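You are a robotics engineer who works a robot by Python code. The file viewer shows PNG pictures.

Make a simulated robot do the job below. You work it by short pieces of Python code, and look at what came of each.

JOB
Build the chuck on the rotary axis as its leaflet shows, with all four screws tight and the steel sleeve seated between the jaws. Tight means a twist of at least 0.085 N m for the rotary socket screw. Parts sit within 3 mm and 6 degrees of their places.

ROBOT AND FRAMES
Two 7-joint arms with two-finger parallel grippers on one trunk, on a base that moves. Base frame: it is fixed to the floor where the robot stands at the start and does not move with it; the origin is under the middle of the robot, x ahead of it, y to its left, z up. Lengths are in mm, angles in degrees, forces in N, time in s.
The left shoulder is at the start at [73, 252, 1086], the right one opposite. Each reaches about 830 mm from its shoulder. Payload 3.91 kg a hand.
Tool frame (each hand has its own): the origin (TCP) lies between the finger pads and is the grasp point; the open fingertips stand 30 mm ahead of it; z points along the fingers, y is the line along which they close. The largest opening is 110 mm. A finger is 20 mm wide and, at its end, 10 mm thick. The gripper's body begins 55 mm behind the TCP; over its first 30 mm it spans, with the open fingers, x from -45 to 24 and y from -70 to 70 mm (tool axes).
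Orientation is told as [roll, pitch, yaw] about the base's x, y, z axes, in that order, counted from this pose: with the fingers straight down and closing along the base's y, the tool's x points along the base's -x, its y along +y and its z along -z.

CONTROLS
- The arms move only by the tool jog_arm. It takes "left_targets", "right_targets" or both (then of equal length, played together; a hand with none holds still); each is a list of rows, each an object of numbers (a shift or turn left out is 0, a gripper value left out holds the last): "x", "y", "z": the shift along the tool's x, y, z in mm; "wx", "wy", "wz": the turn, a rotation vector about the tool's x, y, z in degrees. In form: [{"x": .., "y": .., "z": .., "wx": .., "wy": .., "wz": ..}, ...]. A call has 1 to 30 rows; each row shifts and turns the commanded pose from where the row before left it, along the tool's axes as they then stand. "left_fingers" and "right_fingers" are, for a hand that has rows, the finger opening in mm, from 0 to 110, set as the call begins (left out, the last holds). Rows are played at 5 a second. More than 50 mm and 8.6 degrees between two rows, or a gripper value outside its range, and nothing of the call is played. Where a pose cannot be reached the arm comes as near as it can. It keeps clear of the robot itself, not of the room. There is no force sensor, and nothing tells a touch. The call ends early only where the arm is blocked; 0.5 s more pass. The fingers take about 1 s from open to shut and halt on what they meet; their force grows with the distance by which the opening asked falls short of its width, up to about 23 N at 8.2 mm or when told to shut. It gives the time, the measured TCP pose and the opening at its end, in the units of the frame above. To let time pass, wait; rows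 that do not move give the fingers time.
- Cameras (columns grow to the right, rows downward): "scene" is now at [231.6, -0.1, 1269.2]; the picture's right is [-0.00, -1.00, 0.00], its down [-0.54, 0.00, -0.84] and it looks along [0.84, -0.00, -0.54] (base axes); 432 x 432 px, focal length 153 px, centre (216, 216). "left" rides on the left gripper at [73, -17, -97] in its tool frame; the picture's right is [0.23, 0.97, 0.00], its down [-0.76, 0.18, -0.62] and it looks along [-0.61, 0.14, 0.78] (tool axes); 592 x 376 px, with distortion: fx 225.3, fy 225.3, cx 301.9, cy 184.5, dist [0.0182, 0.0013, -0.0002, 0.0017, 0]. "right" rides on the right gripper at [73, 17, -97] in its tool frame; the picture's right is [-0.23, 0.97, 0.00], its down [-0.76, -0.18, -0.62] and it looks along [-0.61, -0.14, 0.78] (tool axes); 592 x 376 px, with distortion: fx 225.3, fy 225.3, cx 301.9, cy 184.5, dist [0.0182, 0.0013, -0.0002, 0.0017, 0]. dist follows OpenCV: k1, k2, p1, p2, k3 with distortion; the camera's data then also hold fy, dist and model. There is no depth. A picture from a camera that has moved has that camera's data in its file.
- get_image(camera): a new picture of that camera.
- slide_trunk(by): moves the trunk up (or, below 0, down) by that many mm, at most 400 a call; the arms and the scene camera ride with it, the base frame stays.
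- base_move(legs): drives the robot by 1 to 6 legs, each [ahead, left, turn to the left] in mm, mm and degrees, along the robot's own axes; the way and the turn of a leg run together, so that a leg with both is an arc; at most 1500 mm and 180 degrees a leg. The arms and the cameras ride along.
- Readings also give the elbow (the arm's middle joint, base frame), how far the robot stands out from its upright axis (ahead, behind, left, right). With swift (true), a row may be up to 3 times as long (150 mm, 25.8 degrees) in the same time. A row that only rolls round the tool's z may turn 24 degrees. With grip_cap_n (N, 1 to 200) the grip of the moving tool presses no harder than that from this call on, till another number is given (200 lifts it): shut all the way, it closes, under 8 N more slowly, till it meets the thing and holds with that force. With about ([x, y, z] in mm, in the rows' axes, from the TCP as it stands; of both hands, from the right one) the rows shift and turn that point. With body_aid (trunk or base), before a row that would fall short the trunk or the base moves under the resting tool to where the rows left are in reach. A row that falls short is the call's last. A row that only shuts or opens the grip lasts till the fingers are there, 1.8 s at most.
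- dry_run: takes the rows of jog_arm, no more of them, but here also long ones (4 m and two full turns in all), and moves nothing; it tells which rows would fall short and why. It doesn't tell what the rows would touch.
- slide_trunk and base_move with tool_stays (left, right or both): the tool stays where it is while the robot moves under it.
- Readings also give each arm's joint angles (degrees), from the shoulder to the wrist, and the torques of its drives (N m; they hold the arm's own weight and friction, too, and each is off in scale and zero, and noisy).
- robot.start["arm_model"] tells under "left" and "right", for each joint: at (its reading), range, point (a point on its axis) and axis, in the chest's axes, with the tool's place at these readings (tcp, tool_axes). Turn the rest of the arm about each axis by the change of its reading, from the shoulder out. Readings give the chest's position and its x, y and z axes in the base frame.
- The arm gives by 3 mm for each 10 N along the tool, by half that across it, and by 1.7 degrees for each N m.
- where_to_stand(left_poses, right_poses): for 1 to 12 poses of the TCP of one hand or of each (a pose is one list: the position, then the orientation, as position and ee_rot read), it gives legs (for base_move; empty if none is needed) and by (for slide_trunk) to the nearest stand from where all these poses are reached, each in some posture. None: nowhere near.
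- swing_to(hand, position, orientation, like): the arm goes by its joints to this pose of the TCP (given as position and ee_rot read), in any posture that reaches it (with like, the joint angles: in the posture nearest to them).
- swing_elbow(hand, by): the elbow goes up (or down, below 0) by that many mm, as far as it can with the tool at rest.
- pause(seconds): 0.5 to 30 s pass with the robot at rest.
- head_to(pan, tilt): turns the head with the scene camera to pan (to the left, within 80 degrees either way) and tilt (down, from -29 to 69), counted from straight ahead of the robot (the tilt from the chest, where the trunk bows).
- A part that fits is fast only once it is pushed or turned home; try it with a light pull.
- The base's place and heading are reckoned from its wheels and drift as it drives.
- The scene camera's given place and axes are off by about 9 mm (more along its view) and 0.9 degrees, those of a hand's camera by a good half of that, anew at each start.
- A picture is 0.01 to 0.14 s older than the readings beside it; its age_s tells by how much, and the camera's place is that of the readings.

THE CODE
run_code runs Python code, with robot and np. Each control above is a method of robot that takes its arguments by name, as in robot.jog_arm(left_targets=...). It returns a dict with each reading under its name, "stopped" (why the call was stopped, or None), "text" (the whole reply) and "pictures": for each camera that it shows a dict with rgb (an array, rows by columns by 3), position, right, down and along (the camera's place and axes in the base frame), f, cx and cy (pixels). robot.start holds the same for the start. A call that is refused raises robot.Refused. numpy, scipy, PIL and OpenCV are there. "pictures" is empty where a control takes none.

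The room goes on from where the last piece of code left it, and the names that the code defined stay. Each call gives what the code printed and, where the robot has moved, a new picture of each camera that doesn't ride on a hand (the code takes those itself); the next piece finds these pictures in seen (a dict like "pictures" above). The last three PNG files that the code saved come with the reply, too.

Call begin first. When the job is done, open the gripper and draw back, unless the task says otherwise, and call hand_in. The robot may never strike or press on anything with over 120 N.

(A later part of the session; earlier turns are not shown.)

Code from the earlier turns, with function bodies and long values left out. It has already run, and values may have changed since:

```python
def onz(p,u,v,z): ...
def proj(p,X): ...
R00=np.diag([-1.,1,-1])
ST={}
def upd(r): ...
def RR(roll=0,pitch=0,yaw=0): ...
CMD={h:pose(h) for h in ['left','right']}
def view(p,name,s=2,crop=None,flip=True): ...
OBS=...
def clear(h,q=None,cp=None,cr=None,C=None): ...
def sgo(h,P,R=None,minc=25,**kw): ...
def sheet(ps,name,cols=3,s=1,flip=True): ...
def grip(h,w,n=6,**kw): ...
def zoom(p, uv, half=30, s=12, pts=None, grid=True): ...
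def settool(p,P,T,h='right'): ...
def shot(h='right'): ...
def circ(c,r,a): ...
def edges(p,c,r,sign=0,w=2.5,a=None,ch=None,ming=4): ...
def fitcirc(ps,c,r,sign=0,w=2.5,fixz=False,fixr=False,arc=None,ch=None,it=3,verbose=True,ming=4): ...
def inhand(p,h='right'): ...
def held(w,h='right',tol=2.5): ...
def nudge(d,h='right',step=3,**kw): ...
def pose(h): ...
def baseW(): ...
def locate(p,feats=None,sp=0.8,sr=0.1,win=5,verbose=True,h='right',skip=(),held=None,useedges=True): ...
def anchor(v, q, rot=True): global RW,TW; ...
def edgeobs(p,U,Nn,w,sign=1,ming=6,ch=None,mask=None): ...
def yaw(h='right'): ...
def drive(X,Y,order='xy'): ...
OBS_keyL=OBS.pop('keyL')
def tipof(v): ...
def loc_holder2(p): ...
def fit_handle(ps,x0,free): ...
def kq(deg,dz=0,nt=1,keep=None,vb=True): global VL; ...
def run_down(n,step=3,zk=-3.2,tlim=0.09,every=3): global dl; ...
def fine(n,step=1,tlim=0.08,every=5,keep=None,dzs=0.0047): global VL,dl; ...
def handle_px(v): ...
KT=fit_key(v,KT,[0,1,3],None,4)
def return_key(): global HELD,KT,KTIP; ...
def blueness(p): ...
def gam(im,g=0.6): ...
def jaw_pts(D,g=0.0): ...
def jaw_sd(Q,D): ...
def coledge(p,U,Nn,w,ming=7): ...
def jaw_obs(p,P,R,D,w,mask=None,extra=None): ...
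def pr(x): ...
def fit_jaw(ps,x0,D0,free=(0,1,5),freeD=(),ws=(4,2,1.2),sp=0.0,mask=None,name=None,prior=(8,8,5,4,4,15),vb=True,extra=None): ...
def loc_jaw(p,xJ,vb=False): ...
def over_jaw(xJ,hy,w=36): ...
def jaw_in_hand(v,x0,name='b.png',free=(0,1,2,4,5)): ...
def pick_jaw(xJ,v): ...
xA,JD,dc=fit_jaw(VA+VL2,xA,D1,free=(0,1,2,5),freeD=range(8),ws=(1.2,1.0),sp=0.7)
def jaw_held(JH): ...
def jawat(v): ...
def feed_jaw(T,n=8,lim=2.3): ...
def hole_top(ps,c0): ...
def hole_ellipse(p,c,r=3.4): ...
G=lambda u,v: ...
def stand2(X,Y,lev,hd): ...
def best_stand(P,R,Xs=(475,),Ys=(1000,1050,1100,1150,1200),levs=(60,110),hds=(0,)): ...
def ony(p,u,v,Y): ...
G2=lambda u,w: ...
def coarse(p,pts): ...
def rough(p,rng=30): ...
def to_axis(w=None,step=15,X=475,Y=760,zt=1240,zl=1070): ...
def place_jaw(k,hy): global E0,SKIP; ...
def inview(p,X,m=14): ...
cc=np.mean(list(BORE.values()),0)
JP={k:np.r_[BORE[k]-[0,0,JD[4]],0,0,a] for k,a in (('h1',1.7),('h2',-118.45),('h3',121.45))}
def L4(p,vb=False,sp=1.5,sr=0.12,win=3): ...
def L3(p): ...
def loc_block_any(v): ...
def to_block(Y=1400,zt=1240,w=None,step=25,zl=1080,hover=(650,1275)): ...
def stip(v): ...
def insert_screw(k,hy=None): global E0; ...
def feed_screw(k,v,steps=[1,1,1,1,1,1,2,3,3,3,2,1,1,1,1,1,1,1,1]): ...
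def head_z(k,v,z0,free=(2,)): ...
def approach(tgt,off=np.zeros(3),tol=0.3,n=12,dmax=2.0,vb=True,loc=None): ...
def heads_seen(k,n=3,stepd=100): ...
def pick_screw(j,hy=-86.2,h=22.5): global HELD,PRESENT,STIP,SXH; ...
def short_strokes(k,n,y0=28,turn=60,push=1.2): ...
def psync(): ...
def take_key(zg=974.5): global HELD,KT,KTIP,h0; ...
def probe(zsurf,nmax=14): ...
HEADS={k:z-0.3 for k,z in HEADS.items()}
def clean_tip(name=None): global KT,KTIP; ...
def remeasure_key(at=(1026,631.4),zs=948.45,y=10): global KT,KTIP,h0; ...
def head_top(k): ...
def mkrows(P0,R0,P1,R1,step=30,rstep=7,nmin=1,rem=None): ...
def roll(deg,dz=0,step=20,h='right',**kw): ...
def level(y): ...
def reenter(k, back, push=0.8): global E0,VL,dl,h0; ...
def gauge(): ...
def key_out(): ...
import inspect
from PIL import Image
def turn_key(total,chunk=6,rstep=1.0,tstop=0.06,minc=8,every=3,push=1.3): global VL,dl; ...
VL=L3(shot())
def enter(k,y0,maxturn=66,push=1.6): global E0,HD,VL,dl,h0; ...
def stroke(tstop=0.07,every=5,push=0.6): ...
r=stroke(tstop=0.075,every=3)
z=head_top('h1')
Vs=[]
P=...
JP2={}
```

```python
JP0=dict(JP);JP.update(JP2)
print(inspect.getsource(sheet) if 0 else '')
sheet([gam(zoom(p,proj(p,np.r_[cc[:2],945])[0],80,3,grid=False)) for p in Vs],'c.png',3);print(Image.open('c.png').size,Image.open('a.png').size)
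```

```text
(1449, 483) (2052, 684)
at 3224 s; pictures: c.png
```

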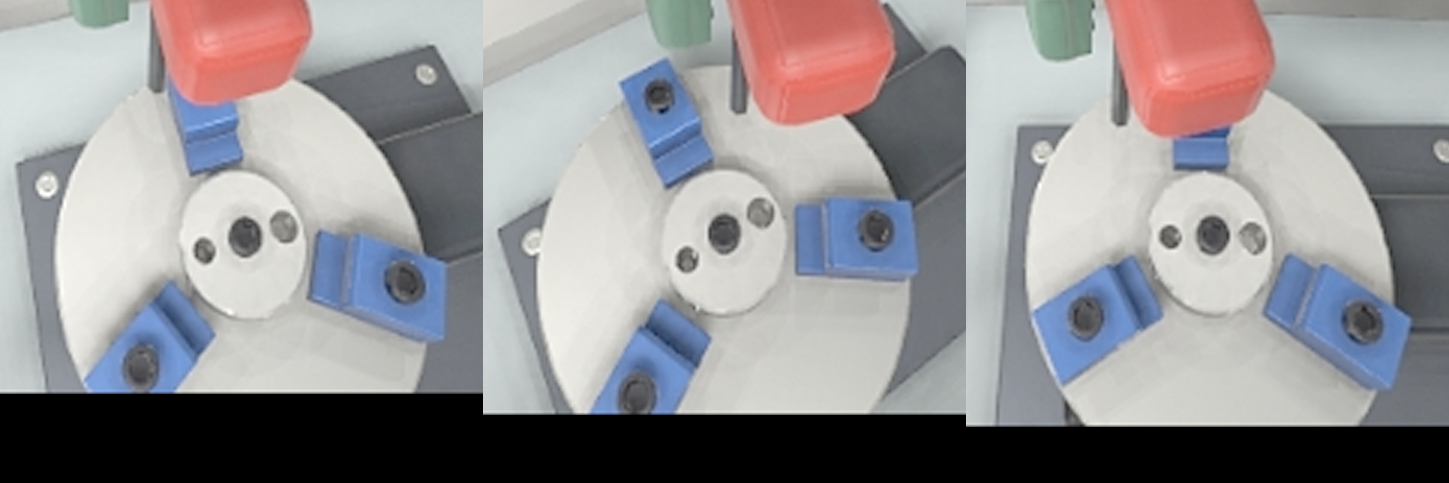

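```python
v=return_key();print(ST['right_grip_width'],pose('right')[0],CMD['right'][0]);view(v,'a.png',2,None,True)
```

```text
base [ 274.72 1403.87] -0.1
coarse (np.float32(126.25169), np.float64(7.5), np.float64(10.5))
block [] [0, 1, 2, 3] corr [-1.23  0.16  0.13  0.01  0.01 -0.1 ] mad 0.41 tcp [ 655.13 1224.95 1095.01]
block [] [0, 1, 2, 3] corr [-0.08 -0.06  0.07  0.01  0.   -0.08] mad 0.28 tcp [ 655.05 1224.89 1095.08]
anchored by [ 6.19 10.6   0.  ] 0
key [  -0.35   -0.84 -100.49   -0.43    0.      2.38] n 21 mad px 0.08
   point [ 651.02 1185.1   938.13] error [  1.88   0.7  -22.63]
   point [ 654.12 1186.21  915.84] error [-1.22 -0.41 -0.34]
   point [ 652.15 1185.49  915.59] error [ 0.75  0.31 -0.09]
   point [ 653.36 1185.64  915.89] error [-0.46  0.16 -0.39]
   point [ 652.46 1186.67  915.58] error [ 0.44 -0.87 -0.08]
tcp [ 654.18 1187.56 1013.78] lag [1.03 0.53 0.71] grip 17.3 (158, 'body', 'leafB')
tcp [ 653.91 1186.96 1009.96] lag [ 1.26  0.43 -0.11] grip 17.3 (156, 'body', 'leafB')
tcp [ 653.66 1186.94 1004.76] lag [1.44 0.59 0.69] grip 17.3 (155, 'body', 'leafB')
tcp [ 653.02 1186.39  994.71] lag [1.08 0.21 0.64] grip 17.3 (150, 'body', 'leafB')
tcp [ 653.14 1186.79  984.22] lag [1.1  0.44 0.15] grip 17.3 (146, 'body', 'leafB')
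tcp [ 653.13 1186.46  974.92] lag [1.06 0.19 0.86] grip 17.3 (141, 'body', 'leafB')
tcp [ 653.02 1186.45  970.67] lag [0.91 0.07 0.6 ] grip 17.3 (138, 'body', 'leafB')
tip z 870.1782532764574
17.3 [ 652.08 1185.83  969.8 ] [ 653.7  1186.04  969.54]
at 3252 s; pictures: scene, b.png, a.png
```

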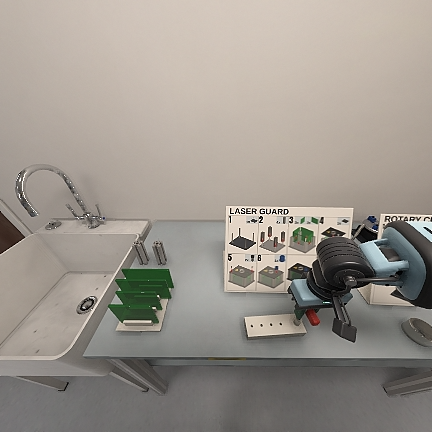

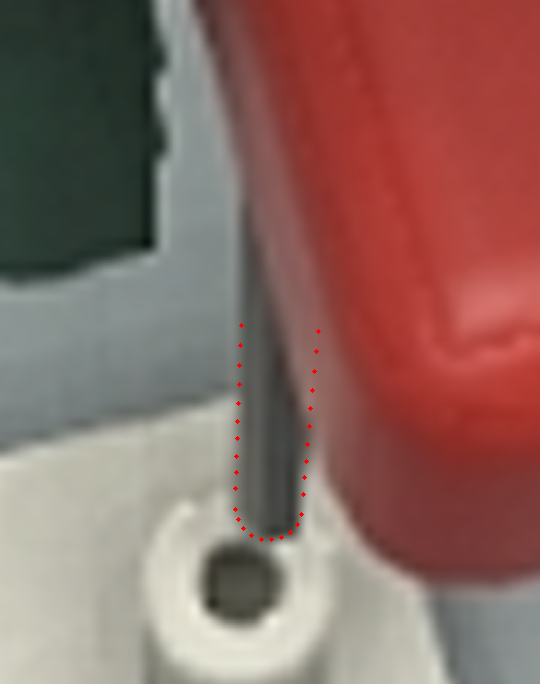

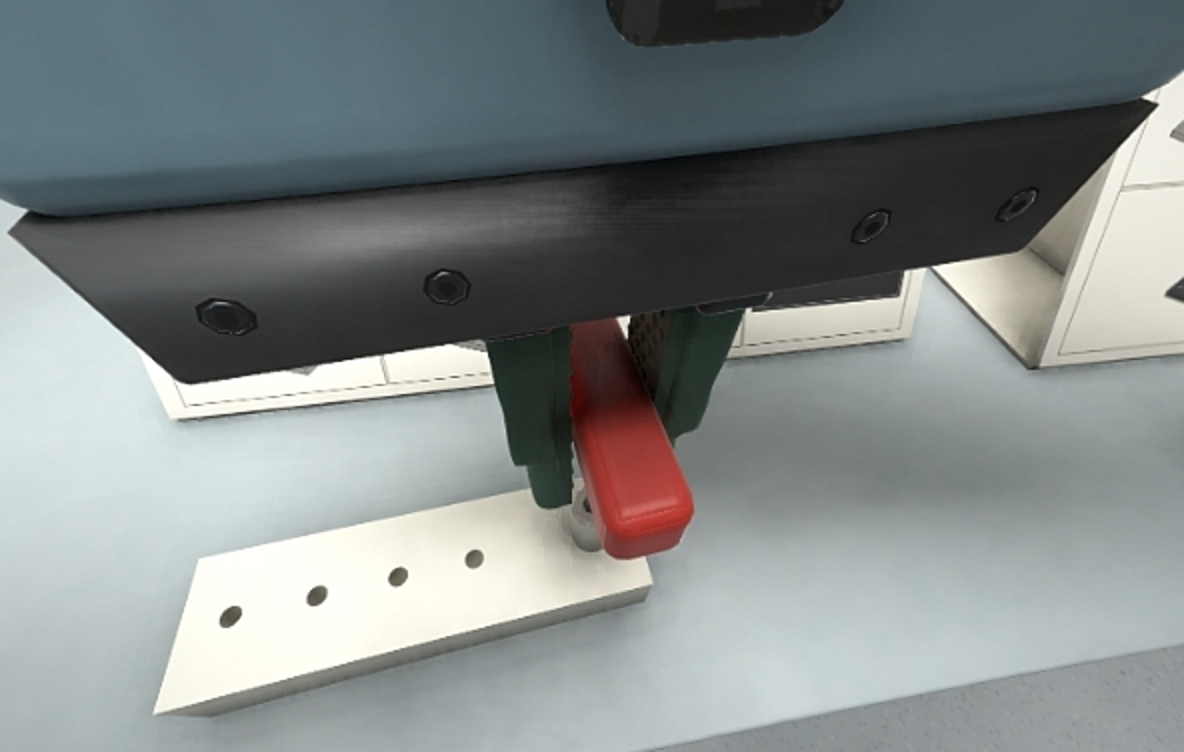

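```python
for d in (-2.5,-2.2):
    nudge([0,0,d],step=1);v=loc_holder2(shot());print(tipof(v),v['tcp']-CMD['right'][0])
print(grip('right',38));HELD=None
for d in (10,20,35): nudge([0,0,d],step=6)
OBS['keyL']=OBS_keyL
v=loc_holder2(shot());view(v,'a.png',2,None,True);print(v['tcp'])
X=fit_handle([v],[652.5,1185.9,974.8,0.1,0.1,3.7,37.1,8.43,9.24,4.45],[0,1,5]);print(X)
```

```text
[ 652.47 1185.76  868.05] [-0.63  0.66  1.5 ]
[ 652.51 1185.58  864.95] [-0.58  0.42  0.6 ]
37.9
[ 652.36 1185.98 1029.83]
handle [ 652.59 1186.05  974.8     0.1     0.1     3.99   37.1     8.43    9.24    4.45] mad 0.18 83
[ 652.59 1186.05  974.8     0.1     0.1     3.99   37.1     8.43    9.24    4.45]
at 3260 s; pictures: scene, a.png
```

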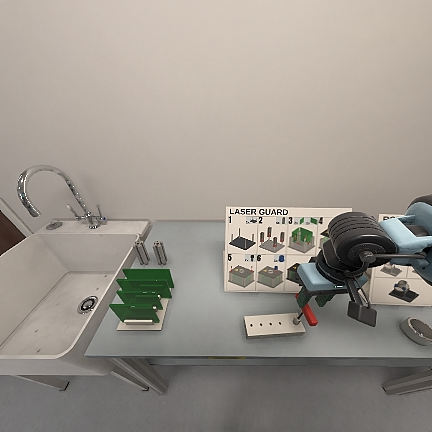

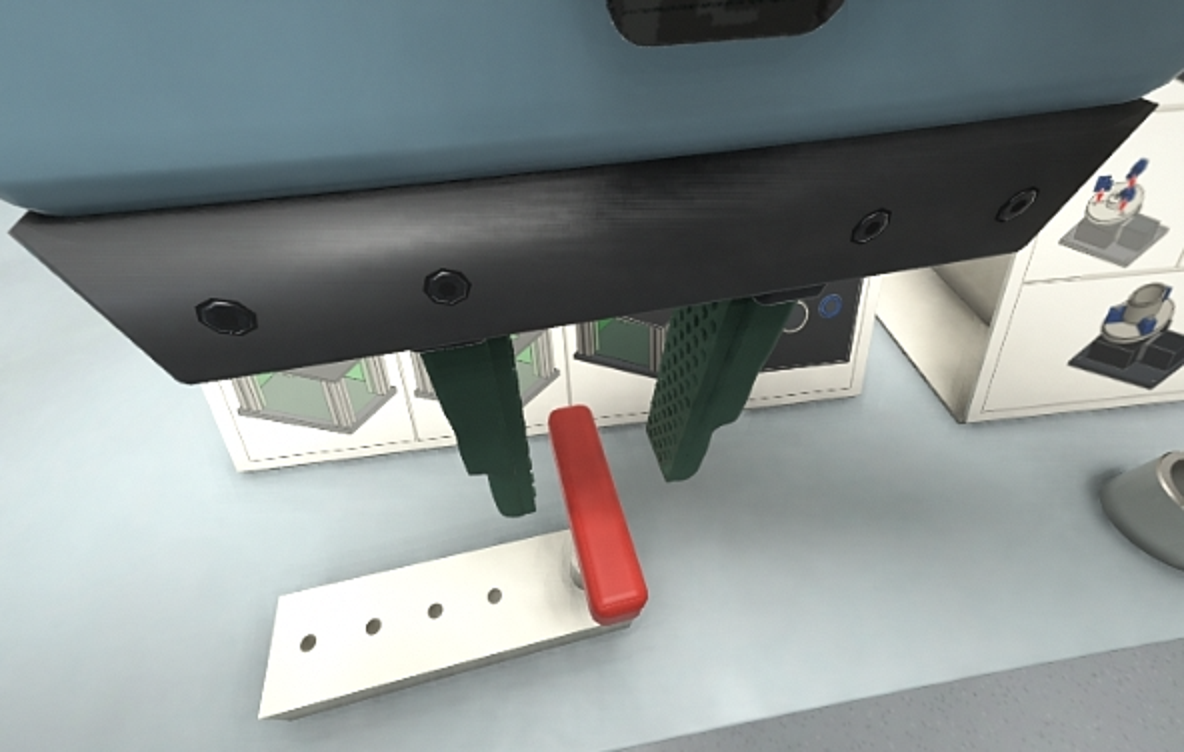

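```python
sgo('right',[652,1186,1075],RR(0,0,0),quiet=True,step=20,minc=12);sgo('right',[652,1215,1080],quiet=True,step=20)
drive(270,1030,'y');print(pose('right')[0],clear('right'))
sgo('right',[645,841,1000],RR(0,0,0),quiet=True,step=20,grip=90)
s=shot();view(s,'a.png',2,None,True);print(s['tcp'])
```

```text
base [ 280.32 1024.16] 0.1
[ 654.06  823.68 1078.7 ] [(155, 'body', 'leafA'), (169, 'body', 'leafA'), (178, 'neck', 'leafA'), (186, 'body', 'leafA')]
[645.32 841.99 999.68]
at 3267 s; pictures: scene, a.png
```

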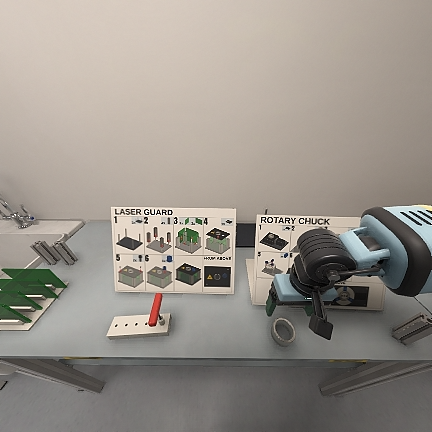

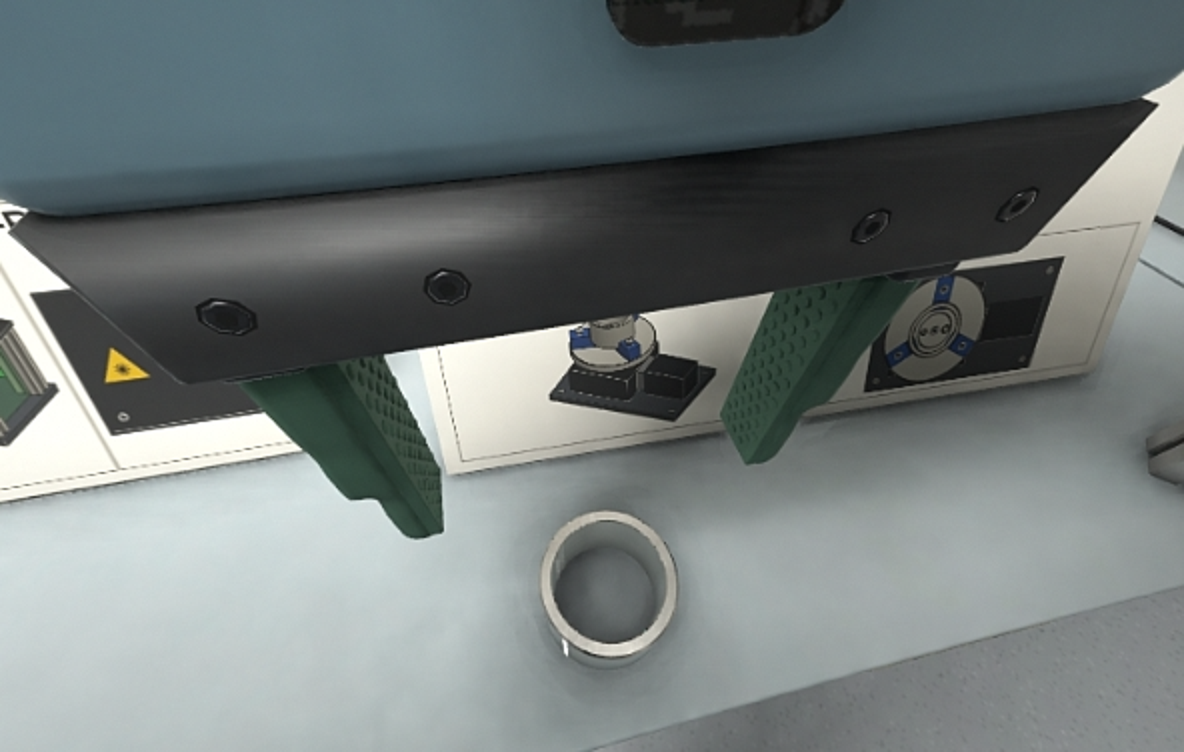

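```python
VS=[s]
for P,y in (([610,841,985],0),([670,870,985],0),([660,810,985],0),([640,841,965],0)):
    sgo('right',P,RR(0,0,y),quiet=True,step=15,minc=15);VS.append(shot())
c0=onz(VS[0],[591-609/2,375-584/2],905) ; print(c0)
c0=np.ravel(c0)
sheet([zoom(p,proj(p,c0-[0,0,15])[0],70,3,grid=True) for p in VS],'a.png',3)
```

```text
Traceback (most recent call last):
  File "code247", line 4, in <module>
    c0=onz(VS[0],[591-609/2,375-584/2],905) ; print(c0)
TypeError: onz() missing 1 required positional argument: 'z'
at 3273 s; pictures: scene
```

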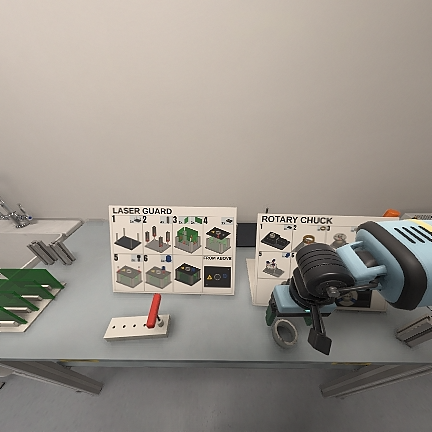

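```python
c0=np.ravel(onz(VS[0],591-609/2,375-584/2,905)) ; print(c0)
sheet([zoom(p,proj(p,c0-[0,0,15])[0],70,3,grid=True) for p in VS],'a.png',3)
```

```text
[626.62 837.92 905.  ]
at 3273 s; pictures: a.png
```

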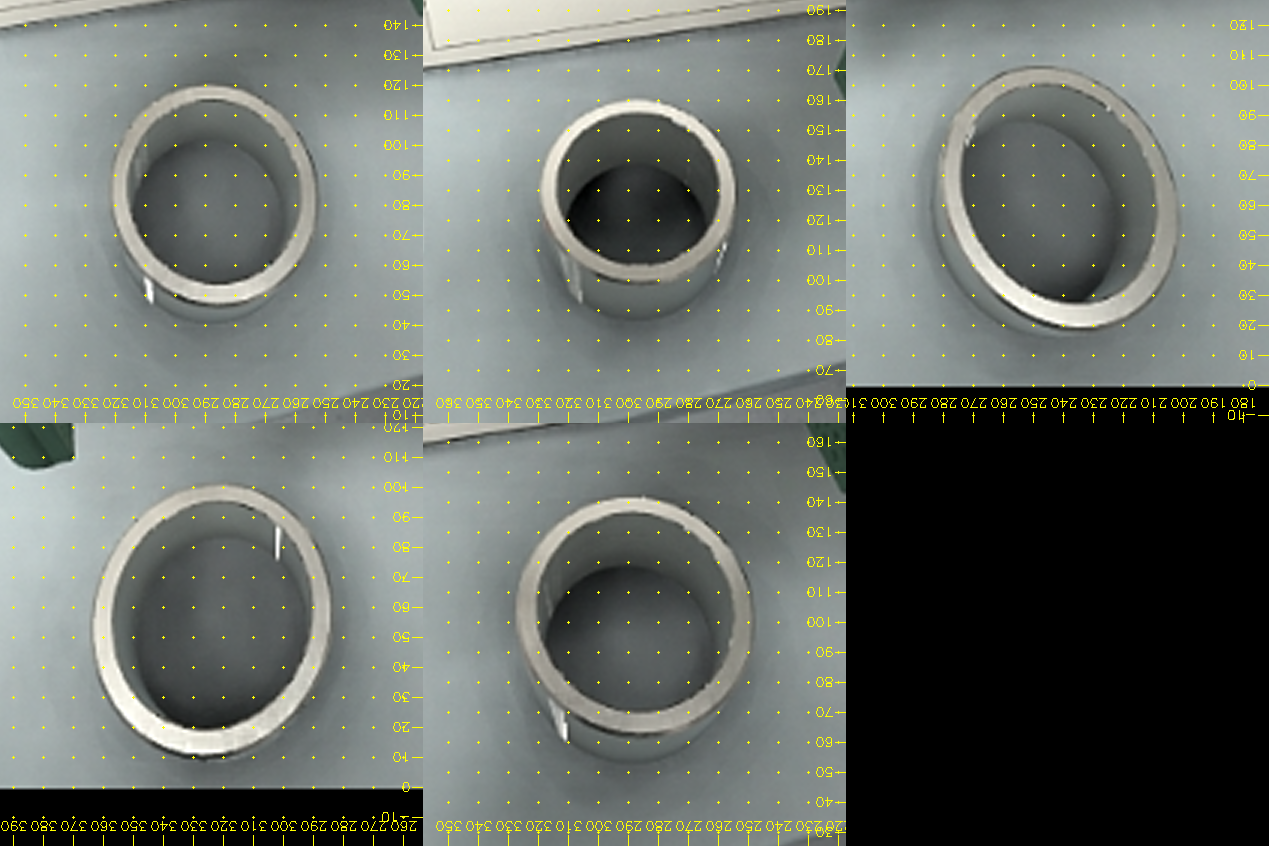

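```python
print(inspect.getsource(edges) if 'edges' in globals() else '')
ci=fitcirc(VS,c0,23.5,sign=1,w=4,it=4);ci=fitcirc(VS,ci[:3],ci[3],sign=1,w=1.5)
co=fitcirc(VS,ci[:3],ci[3]+5,sign=-1,w=2,fixz=True)
for p in VS:
    a=fitcirc([p],ci[:3],ci[3],sign=1,w=1.5,fixz=True,verbose=False);b=fitcirc([p],np.r_[a[:2],860.6],a[3],sign=1,w=3,fixz=True,fixr=True,arc=(-50,50),verbose=False);print(a,b)
a=np.radians(np.arange(0,360,10))
sheet([zoom(p,proj(p,c0-[0,0,10])[0],50,5,np.r_[proj(p,circ(ci[:3],ci[3],a)),proj(p,circ(co[:3],co[3],a)),proj(p,circ(np.r_[ci[:2],860.6],ci[3],a))],grid=False) for p in VS],'a.png',3)
```

```text
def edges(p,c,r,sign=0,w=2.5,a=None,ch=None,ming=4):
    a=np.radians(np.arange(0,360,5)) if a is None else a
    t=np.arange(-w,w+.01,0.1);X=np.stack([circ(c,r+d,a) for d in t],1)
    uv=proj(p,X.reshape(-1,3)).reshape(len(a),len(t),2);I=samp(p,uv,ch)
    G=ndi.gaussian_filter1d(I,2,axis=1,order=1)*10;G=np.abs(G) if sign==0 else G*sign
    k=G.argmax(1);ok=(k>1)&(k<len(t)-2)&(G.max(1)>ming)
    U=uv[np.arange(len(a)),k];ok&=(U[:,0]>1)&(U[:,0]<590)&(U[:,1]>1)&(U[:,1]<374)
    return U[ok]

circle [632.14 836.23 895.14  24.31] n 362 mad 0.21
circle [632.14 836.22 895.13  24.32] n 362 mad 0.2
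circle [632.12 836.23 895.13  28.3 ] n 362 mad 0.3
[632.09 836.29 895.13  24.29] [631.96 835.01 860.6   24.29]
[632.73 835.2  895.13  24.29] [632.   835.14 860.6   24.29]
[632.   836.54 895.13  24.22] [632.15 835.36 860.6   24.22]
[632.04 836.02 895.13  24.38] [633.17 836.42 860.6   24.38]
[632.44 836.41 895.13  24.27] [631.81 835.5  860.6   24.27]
at 3273 s; pictures: a.png
```

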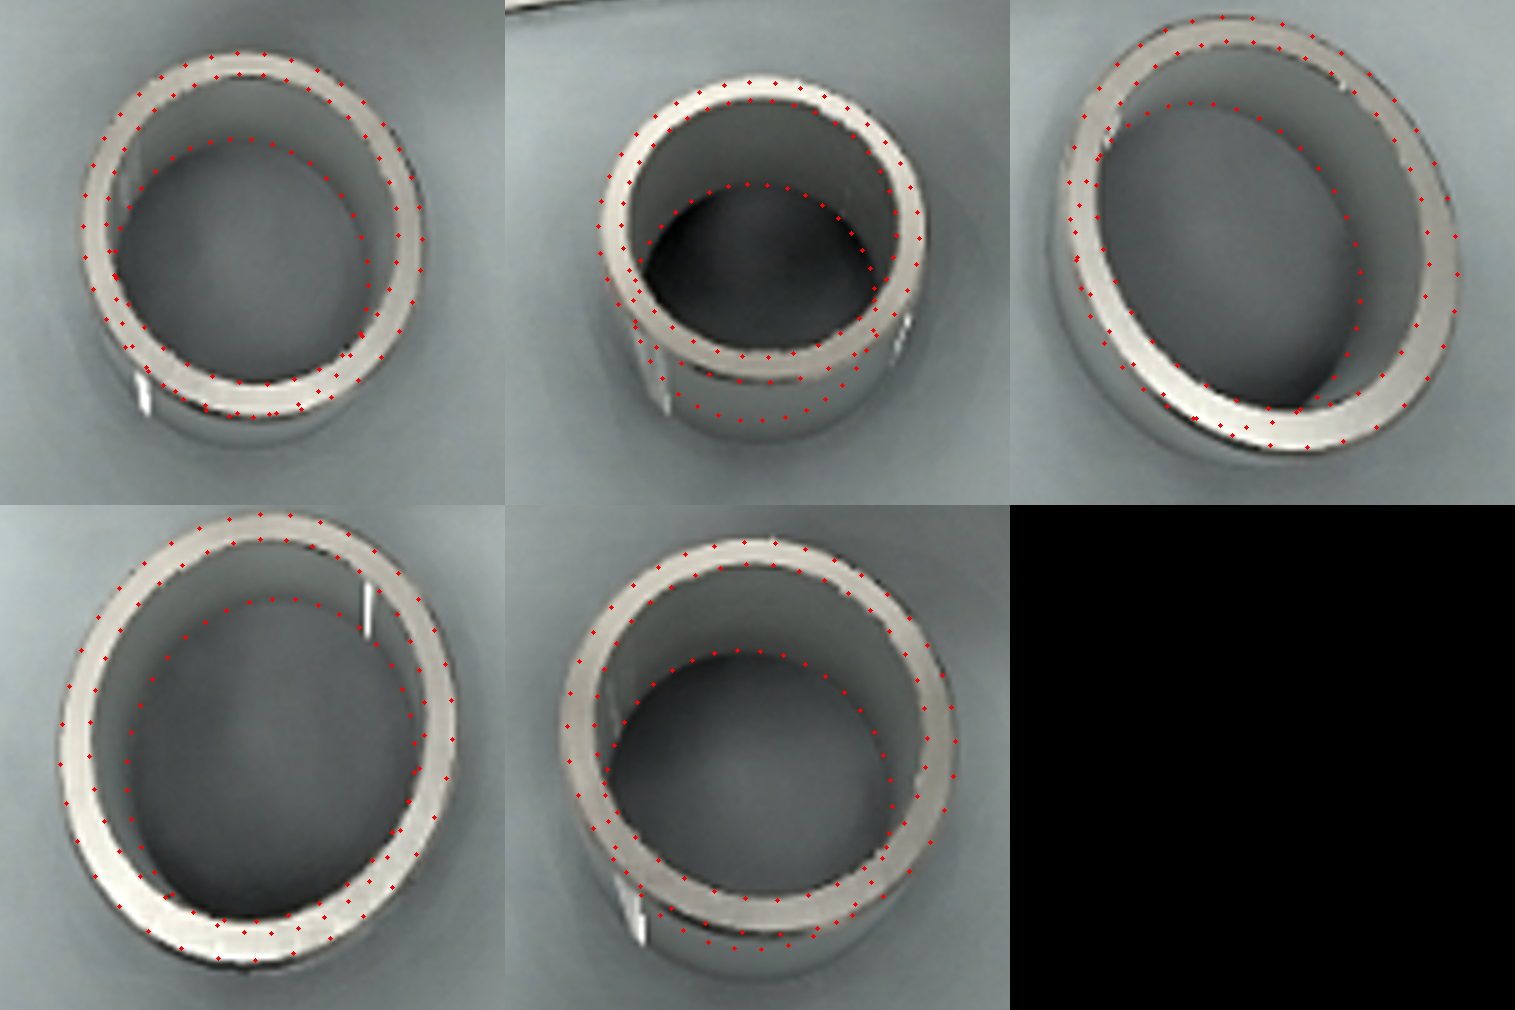

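```python
SC=np.array([632.1,836.2,895.1]);RI=24.3
def sl_fit(p,c=None,w=2.5): return fitcirc([p],SC if c is None else c,RI,sign=1,w=w,fixr=True,verbose=False)[:3]
sgo('right',SC+[2.5,0,50],RR(0,0,0),quiet=True,step=10,minc=15,grip=80)
for z in (50,32,18,10):
    p=shot();c=sl_fit(p);e=c+[2.5,0,z]-p['tcp'];print('sleeve',c,'tcp-sleeve',p['tcp']-c)
    nudge(e,step=5)
p=shot();c=sl_fit(p);print('sleeve',c,'tcp-sleeve',p['tcp']-c,p['tcp'],level(0) if 0 else '');view(p,'a.png',2,None,True);print(p['T'])
```

```text
sleeve [632.46 836.22 893.95] tcp-sleeve [ 2.42  0.48 52.26]
sleeve [631.73 836.22 894.43] tcp-sleeve [ 2.56 -0.24 49.26]
sleeve [632.29 835.79 895.27] tcp-sleeve [ 2.84  0.77 31.14]
sleeve [631.72 836.99 894.84] tcp-sleeve [ 2.22 -0.42 18.57]
sleeve [632.76 836.46 894.32] tcp-sleeve [ 2.37 -0.06 10.18] [635.13 836.4  904.5 ] 
[[-1. -0. -0.]
 [-0.  1. -0.]
 [ 0. -0. -1.]]
at 3277 s; pictures: scene, a.png
```

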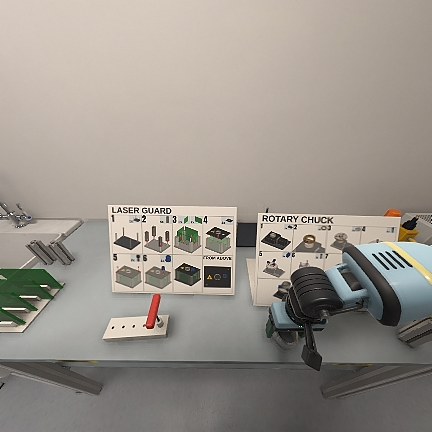

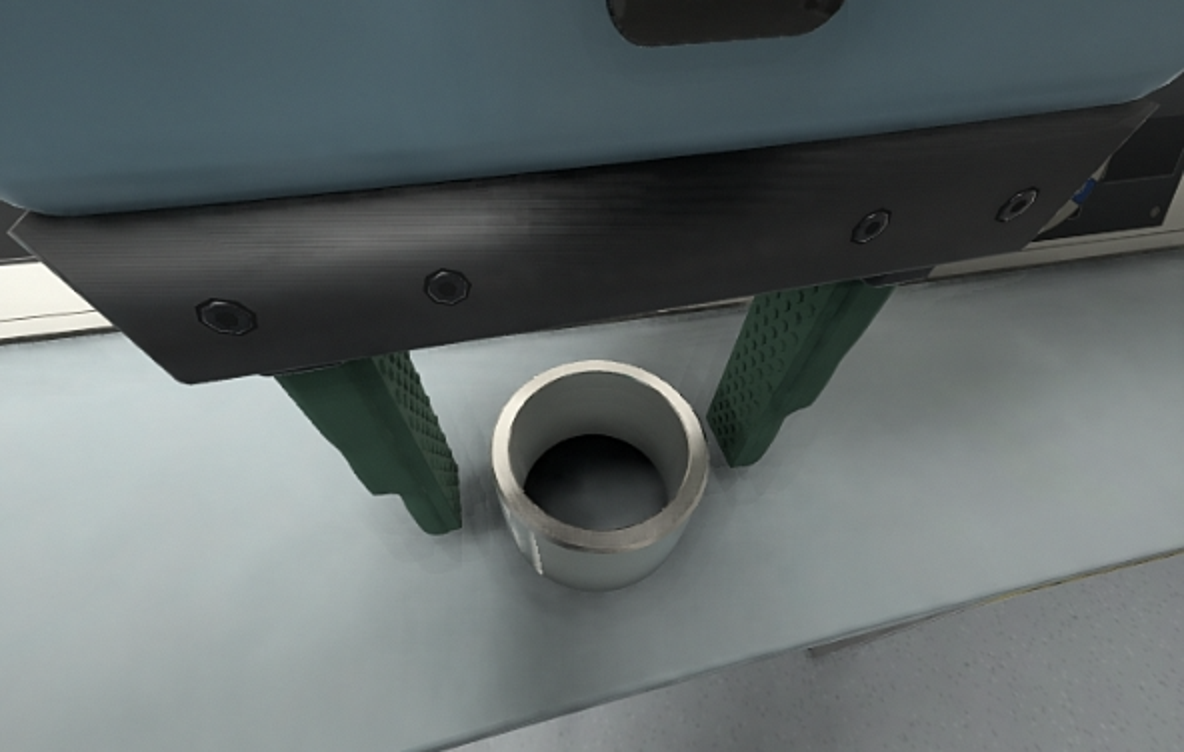

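```python
nudge([-0.3,0,-1.2],step=1);print(grip('right',64,4),grip('right',0,8))
def sl_hand(c=None):
    p=shot();q=inhand(p);c=fitcirc([q],np.array([-2.4,0,-9.3]) if c is None else c,RI,sign=1,w=2.5,fixr=True,verbose=False)[:3];return p,c
p,SH=sl_hand();print(SH,p['tcp']);ims=[p]
for d in (3,4,8,15):
    nudge([0,0,d],step=2);p,c=sl_hand(SH);print(c,ST['right_grip_width'],p['tcp']);ims.append(p)
sheet([zoom(p,(290,140),75,4,grid=False) for p in (ims[0],ims[-1])],'a.png',2)
```

```text
64.1 57.7
[-1.54 -0.07 -9.17] [633.74 836.47 904.92]
[-1.45 -0.07 -9.3 ] 57.7 [635.03 836.13 905.92]
[-1.45 -0.05 -9.29] 57.7 [633.62 835.46 910.53]
[-1.65 -0.05 -9.04] 57.7 [635.64 835.99 919.91]
[-1.99  0.03 -8.64] 57.7 [635.53 834.54 933.3 ]
at 3285 s; pictures: scene, a.png
```

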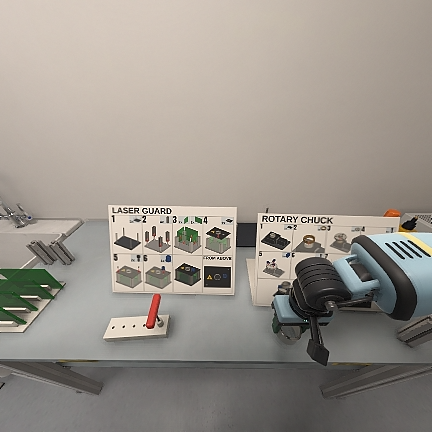

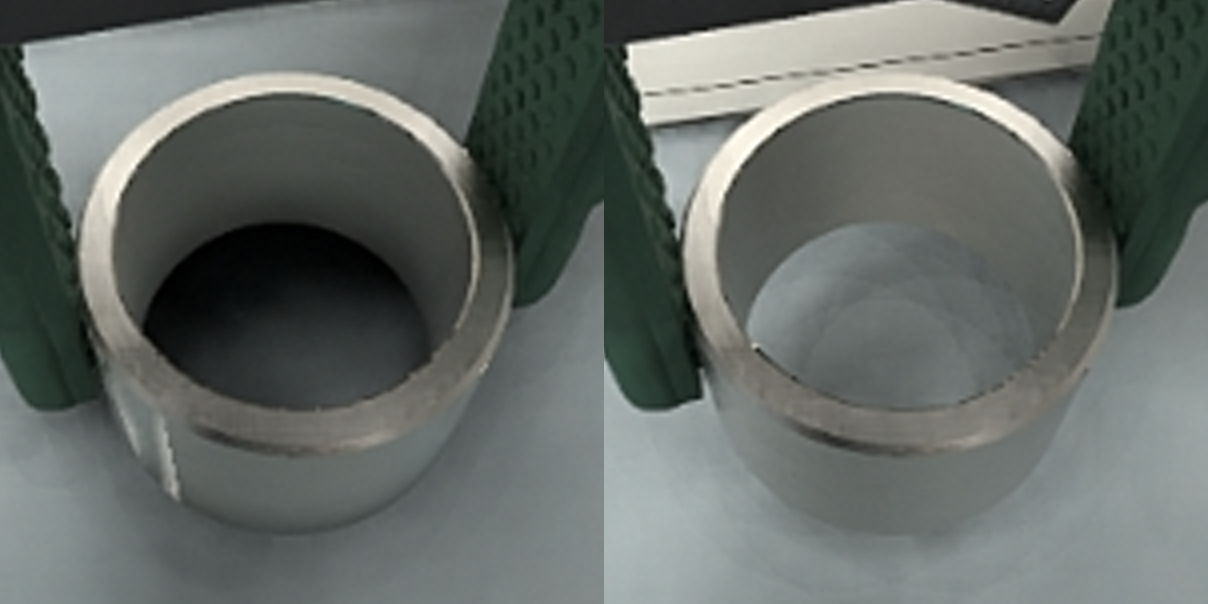

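```python
SH=np.array([-1.5,-0.07,-9.2]);a=np.radians(np.arange(0,360,20))
HELD=np.r_[circ(SH,31,a),circ(SH-[0,0,35.5],31,a)];p0s=ims[0]
w=57.7;chk=lambda:held(w,tol=1)
b,_=baseW();P,R=CMD['right']
sgo('right',[P[0],P[1],1060],step=10,quiet=True,minc=10);chk();print(sl_hand(SH)[1])
sgo('right',[b[0]+455,b[1]-170,1240],RR(0,0,-10),step=10,rstep=6,quiet=True);chk();print(sl_hand(SH)[1])
drive(475,760,'yx');chk();print(sl_hand(SH)[1])
sgo('right',[1005,600,1215],RR(0,0,-10),step=12,quiet=True);chk()
upd(robot.swing_elbow(hand='right',by=30))
sgo('right',[1028,590,1090],RR(0,0,0),step=12,quiet=True);chk()
p,c=sl_hand(SH);print(c);view(p,'a.png',2,None,True)
```

```text
[-2.22  0.03 -8.39]
[-2.2   0.01 -8.38]
base [477.7  750.13] -0.2
[ -0.57  -0.13 -10.55]
[-0.9   0.03 -9.97]
at 3305 s; pictures: scene, a.png
```

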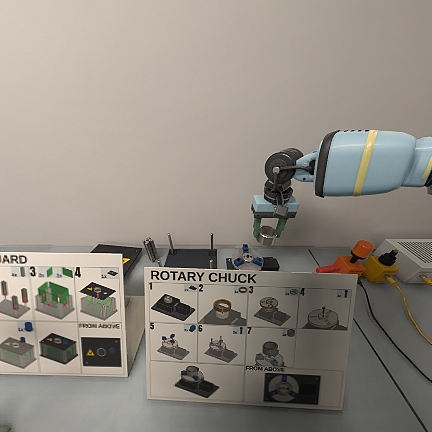

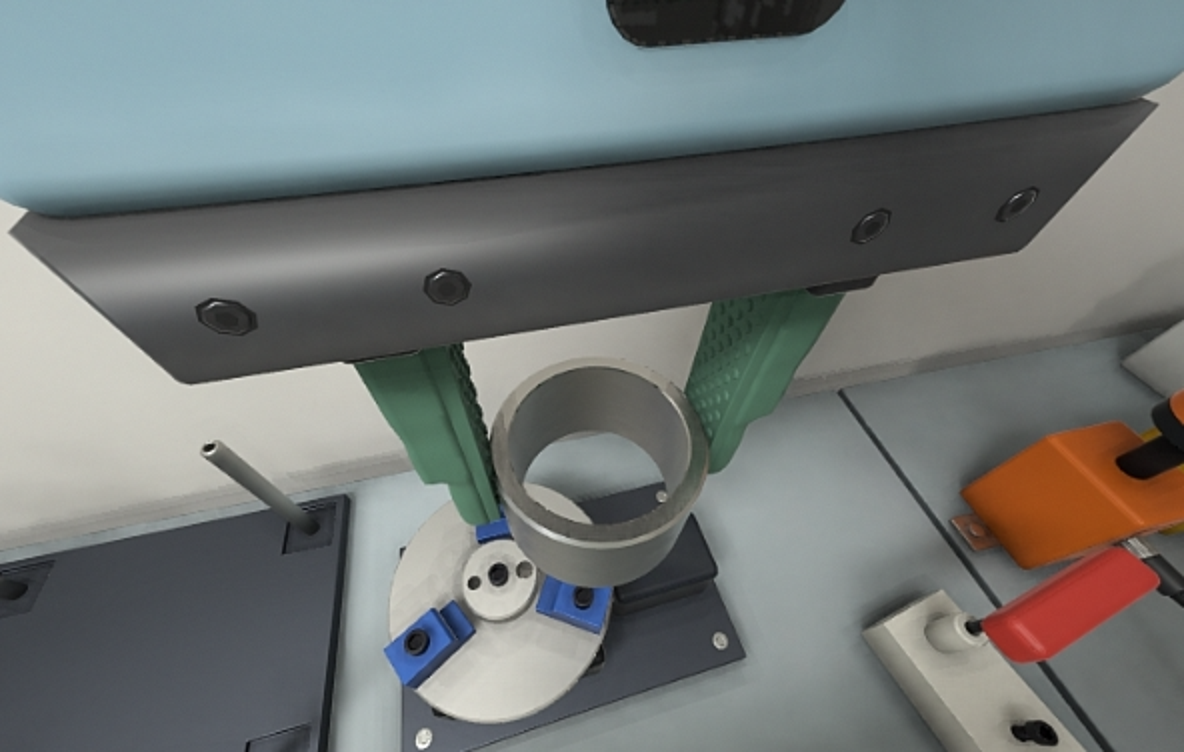

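```python
v=shot();q=locate(rough(v),sp=3,sr=0.4,win=5);v2=locate(settool(v,q['tcp'],q['T']),sp=2,sr=0.2,win=3);v3=L4(v2,vb=True)
a=np.radians(np.arange(0,360,10));qh=inhand(v)
pts=np.r_[proj(qh,circ(SH,RI,a)),proj(qh,circ(SH-[0,0,0.8],29.3,a)),proj(qh,circ(SH-[0,0,34.6],24,a[np.cos(a)>0.3])),proj(qh,circ(SH-[0,0,33.8],29.3,a[np.cos(a)<-0.3]))]
sheet([zoom(p,(291,140),65,5,pts,grid=False) for p in (p0s,v)],'a.png',2)
```

```text
rough (np.float32(96.11749), np.float64(4.5), np.float64(0.0))
locate ['fl', 'fr', 'S'] edges [25, 5, 8, 26, 27] corr [-1.73 -0.42 -0.19  0.15 -0.04  0.16] sd [0.37 0.32 0.28] maxres 0.1 tcp [1029.59  588.7  1088.99] tcp-cmd [ 1.59 -1.3  -1.01]
locate ['fl', 'fr', 'S'] edges [25, 5, 8, 26, 27] corr [-0.02 -0.02  0.    0.   -0.01  0.  ] sd [0.33 0.3  0.27] maxres 0.11 tcp [1029.56  588.68 1088.99] tcp-cmd [ 1.56 -1.32 -1.01]
L4 ['fr', 'S'] 131 [24, 5, 8, 26, 27] corr [ 0.95 -0.41 -0.03  0.1   0.24  0.02] sd [0.24 0.22 0.28] mad 0.18
at 3305 s; pictures: a.png
```

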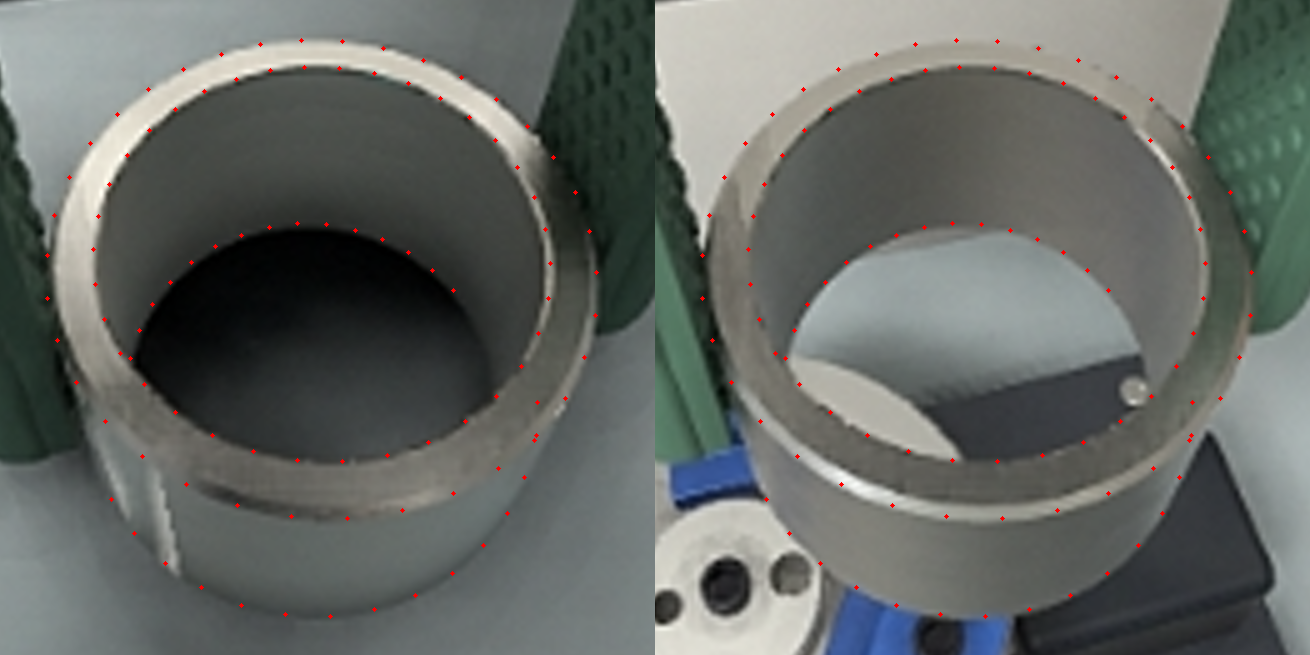

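```python
anchor(v,v3);upd(robot.swing_elbow(hand='right',by=60));psync();chk()
A=[];B=[]
for k,x in JP.items():
    n=np.array([np.cos(np.radians(x[5])),np.sin(np.radians(x[5]))]);A.append([*n,1]);B.append(n@x[:2]+JD[1])
JC=np.linalg.solve(A,B);print('jaw circle',JC,cc)
SB=np.array([-1.5,-0.15,-43.9])
sgo('right',np.r_[JC[:2],985]-SB,RR(0,0,0),step=10,quiet=True,minc=12);psync();chk()
v=L4(shot(),vb=True);print(v['tcp'],v['T']@R00,ST['right_joint angles'],clear('right'))
v=approach(np.r_[JC[:2],968],SB,tol=0.5,n=6,dmax=4);v=L4(shot(),vb=True);print(v['tcp']+v['T']@R00@SB)
view(v,'a.png',2,None,True)
```

```text
anchored by [ 3.7  -0.85  0.  ] 0.18
jaw circle [1038.07  631.56   29.78] [1037.95  631.68  956.34]
L4 ['fl', 'fr'] 70 [26, 19, 11, 27, 29] corr [-0.84  0.11  0.64  0.19  0.16 -0.02] sd [0.15 0.15 0.2 ] mad 0.17
[1037.8   634.16 1029.53] [[ 1. -0.  0.]
 [ 0.  1. -0.]
 [-0.  0.  1.]] [137.2, 12.6, -133.0, 78.3, -52.5, 64.8, -133.8] [(72, 'cam', 'leafA'), (76, 'wrist', 'wall'), (79, 'cable', 'leafA'), (80, 'body', 'wall')]
  approach 17.6/0.6 5.8/1.0 1.9/1.5 1.3/1.8 0.3/0.9 err [ 0.18  0.07 -0.29]
L4 ['fl', 'fr'] 70 [25, 13, 10, 27, 27] corr [-1.21  0.18  0.95  0.13  0.21 -0.03] sd [0.12 0.12 0.17] mad 0.16
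[1037.89  631.49  968.3 ]
at 3314 s; pictures: scene, a.png
```

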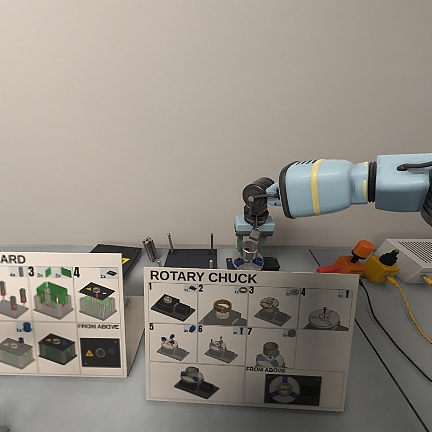

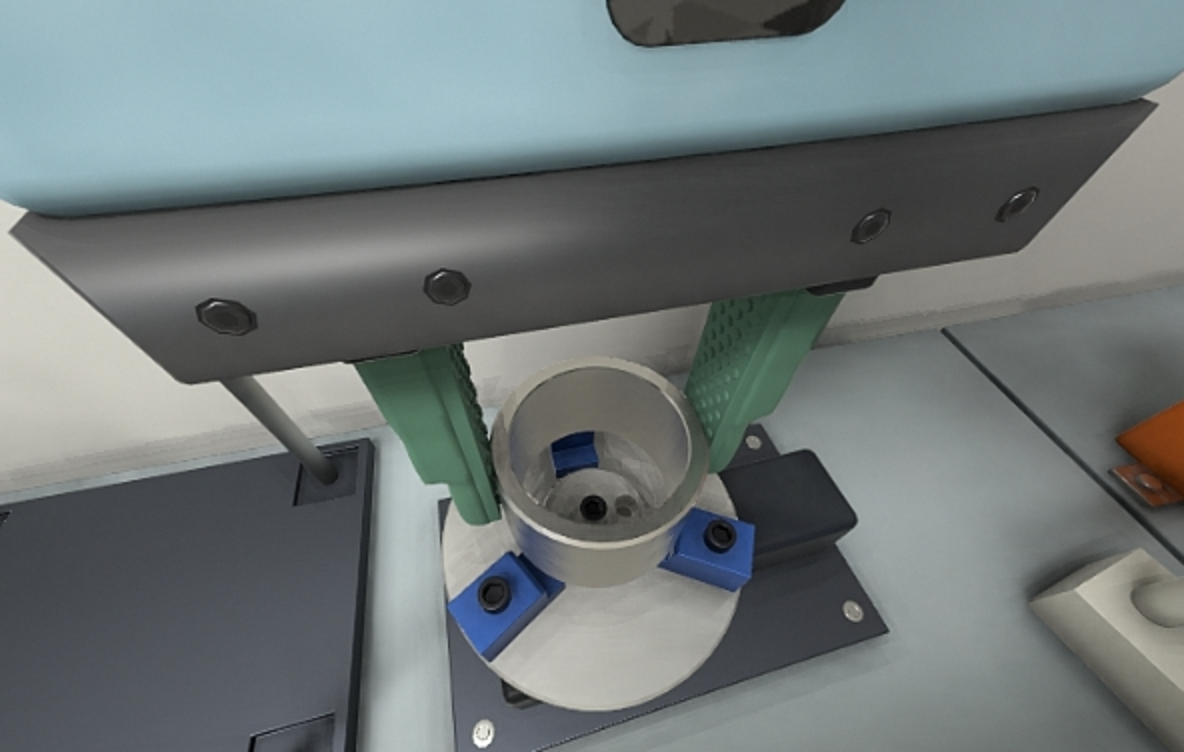

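```python
def rimpx(p):
    q=inhand(p);a=np.radians(np.arange(-40,41,5));U=proj(q,circ(SH,RI,a));N=proj(q,circ(SH,RI+1,a))-U;N/=np.linalg.norm(N,axis=1,keepdims=True)
    E,ok=edgeobs(p,U,N,4,1,3);return float(np.median(((E-U)*N).sum(1)[ok])) if ok.any() else np.nan
v=approach(np.r_[JC[:2],958.5],SB,tol=0.3,n=8,dmax=3);psync();v=L4(shot());e0=v['tcp']-CMD['right'][0];r0=rimpx(v);print(v['tcp']+v['T']@R00@SB,r0);VV=[v]
for i in range(14):
    b=v['tcp']+v['T']@R00@SB;d=np.r_[np.clip(0.5*(JC[:2]-b[:2]),-0.3,0.3),-1.3]
    nudge(d,step=0.7);v=L4(shot());VV.append(v);b=v['tcp']+v['T']@R00@SB;lag=v['tcp']-CMD['right'][0]-e0;rp=rimpx(v)-r0
    print('bottom',b,'lag',lag,'rim %.2f'%rp,ST['right_grip_width'])
    if lag[2]>1.8 or abs(rp)>0.8 or b[2]<943.8: break
sheet([zoom(p,(291,120),80,4,grid=False) for p in (VV[0],v)],'a.png',2)
```

```text
approach 9.8/0.9 6.2/0.9 4.0/1.2 0.6/1.4 -0.2/1.0 -0.3/0.1 -0.3/0.1 0.2/0.5 err [-0.31 -0.38 -0.15]
[1038.38  631.94  958.66] 0.0
bottom [1037.28  632.09  957.46] lag [-0.91  0.35  0.1 ] rim -1.30 57.7
at 3318 s; pictures: scene, a.png
```

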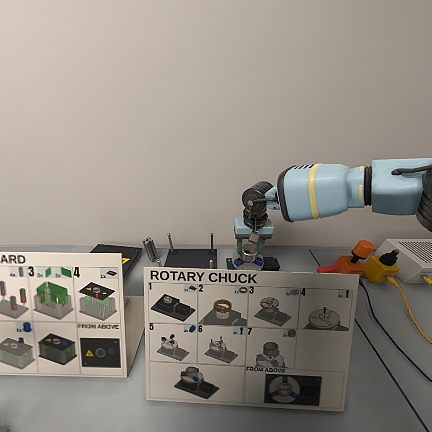

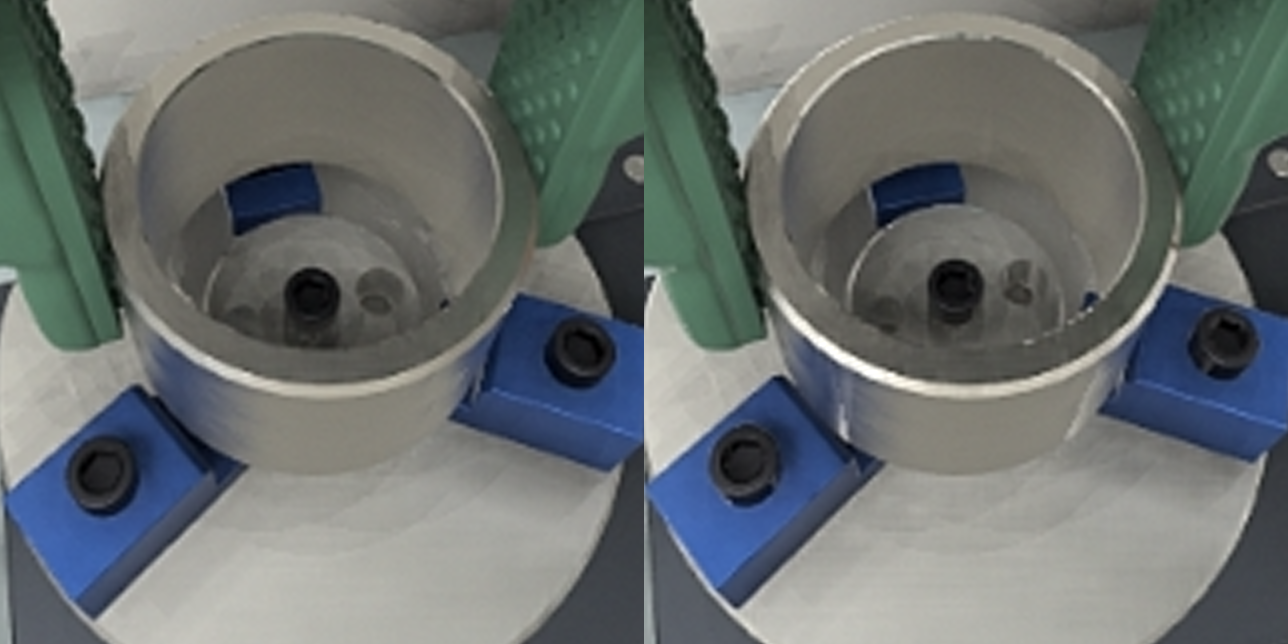

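```python
for i in range(13):
    b=v['tcp']+v['T']@R00@SB;d=np.r_[np.clip(0.4*(JC[:2]-b[:2]),-0.3,0.3),-1.3]
    nudge(d,step=0.7);v=L4(shot());VV.append(v);b=v['tcp']+v['T']@R00@SB;lag=v['tcp']-CMD['right'][0]-e0;rp=rimpx(v)-r0
    print('bottom',b,'lag',lag,'rim %.2f'%rp,ST['right_grip_width'])
    if lag[2]>1.8 or rp>1 or rp<-2.3 or b[2]<944.0: break
sheet([zoom(p,(291,120),80,4,grid=False) for p in (VV[0],v)],'a.png',2)
```

```text
bottom [1038.27  631.13  957.11] lag [-0.27 -0.41  1.05] rim 0.20 57.7
bottom [1038.29  631.21  956.01] lag [-0.14 -0.48  1.25] rim -1.10 57.7
bottom [1038.42  631.16  954.78] lag [ 0.07 -0.67  1.32] rim -1.10 57.7
bottom [1037.94  631.17  953.05] lag [-0.27 -0.81  0.89] rim -1.10 57.7
bottom [1038.14  631.17  952.1 ] lag [-0.13 -0.96  1.24] rim -1.10 57.7
bottom [1038.38  632.03  950.82] lag [ 0.15 -0.26  1.26] rim 0.20 57.7
bottom [1037.77  631.71  949.03] lag [-0.35 -0.36  0.78] rim -1.10 57.7
bottom [1037.88  631.7   948.05] lag [-0.33 -0.37  1.09] rim 0.20 57.7
bottom [1038.23  631.59  946.95] lag [-0.09 -0.4   1.29] rim -1.10 57.7
bottom [1038.32  631.54  946.  ] lag [ 0.07 -0.42  1.65] rim -1.20 57.7
bottom [1037.92  631.64  945.96] lag [-0.26 -0.29  2.9 ] rim -1.10 57.7
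at 3324 s; pictures: scene, a.png
```

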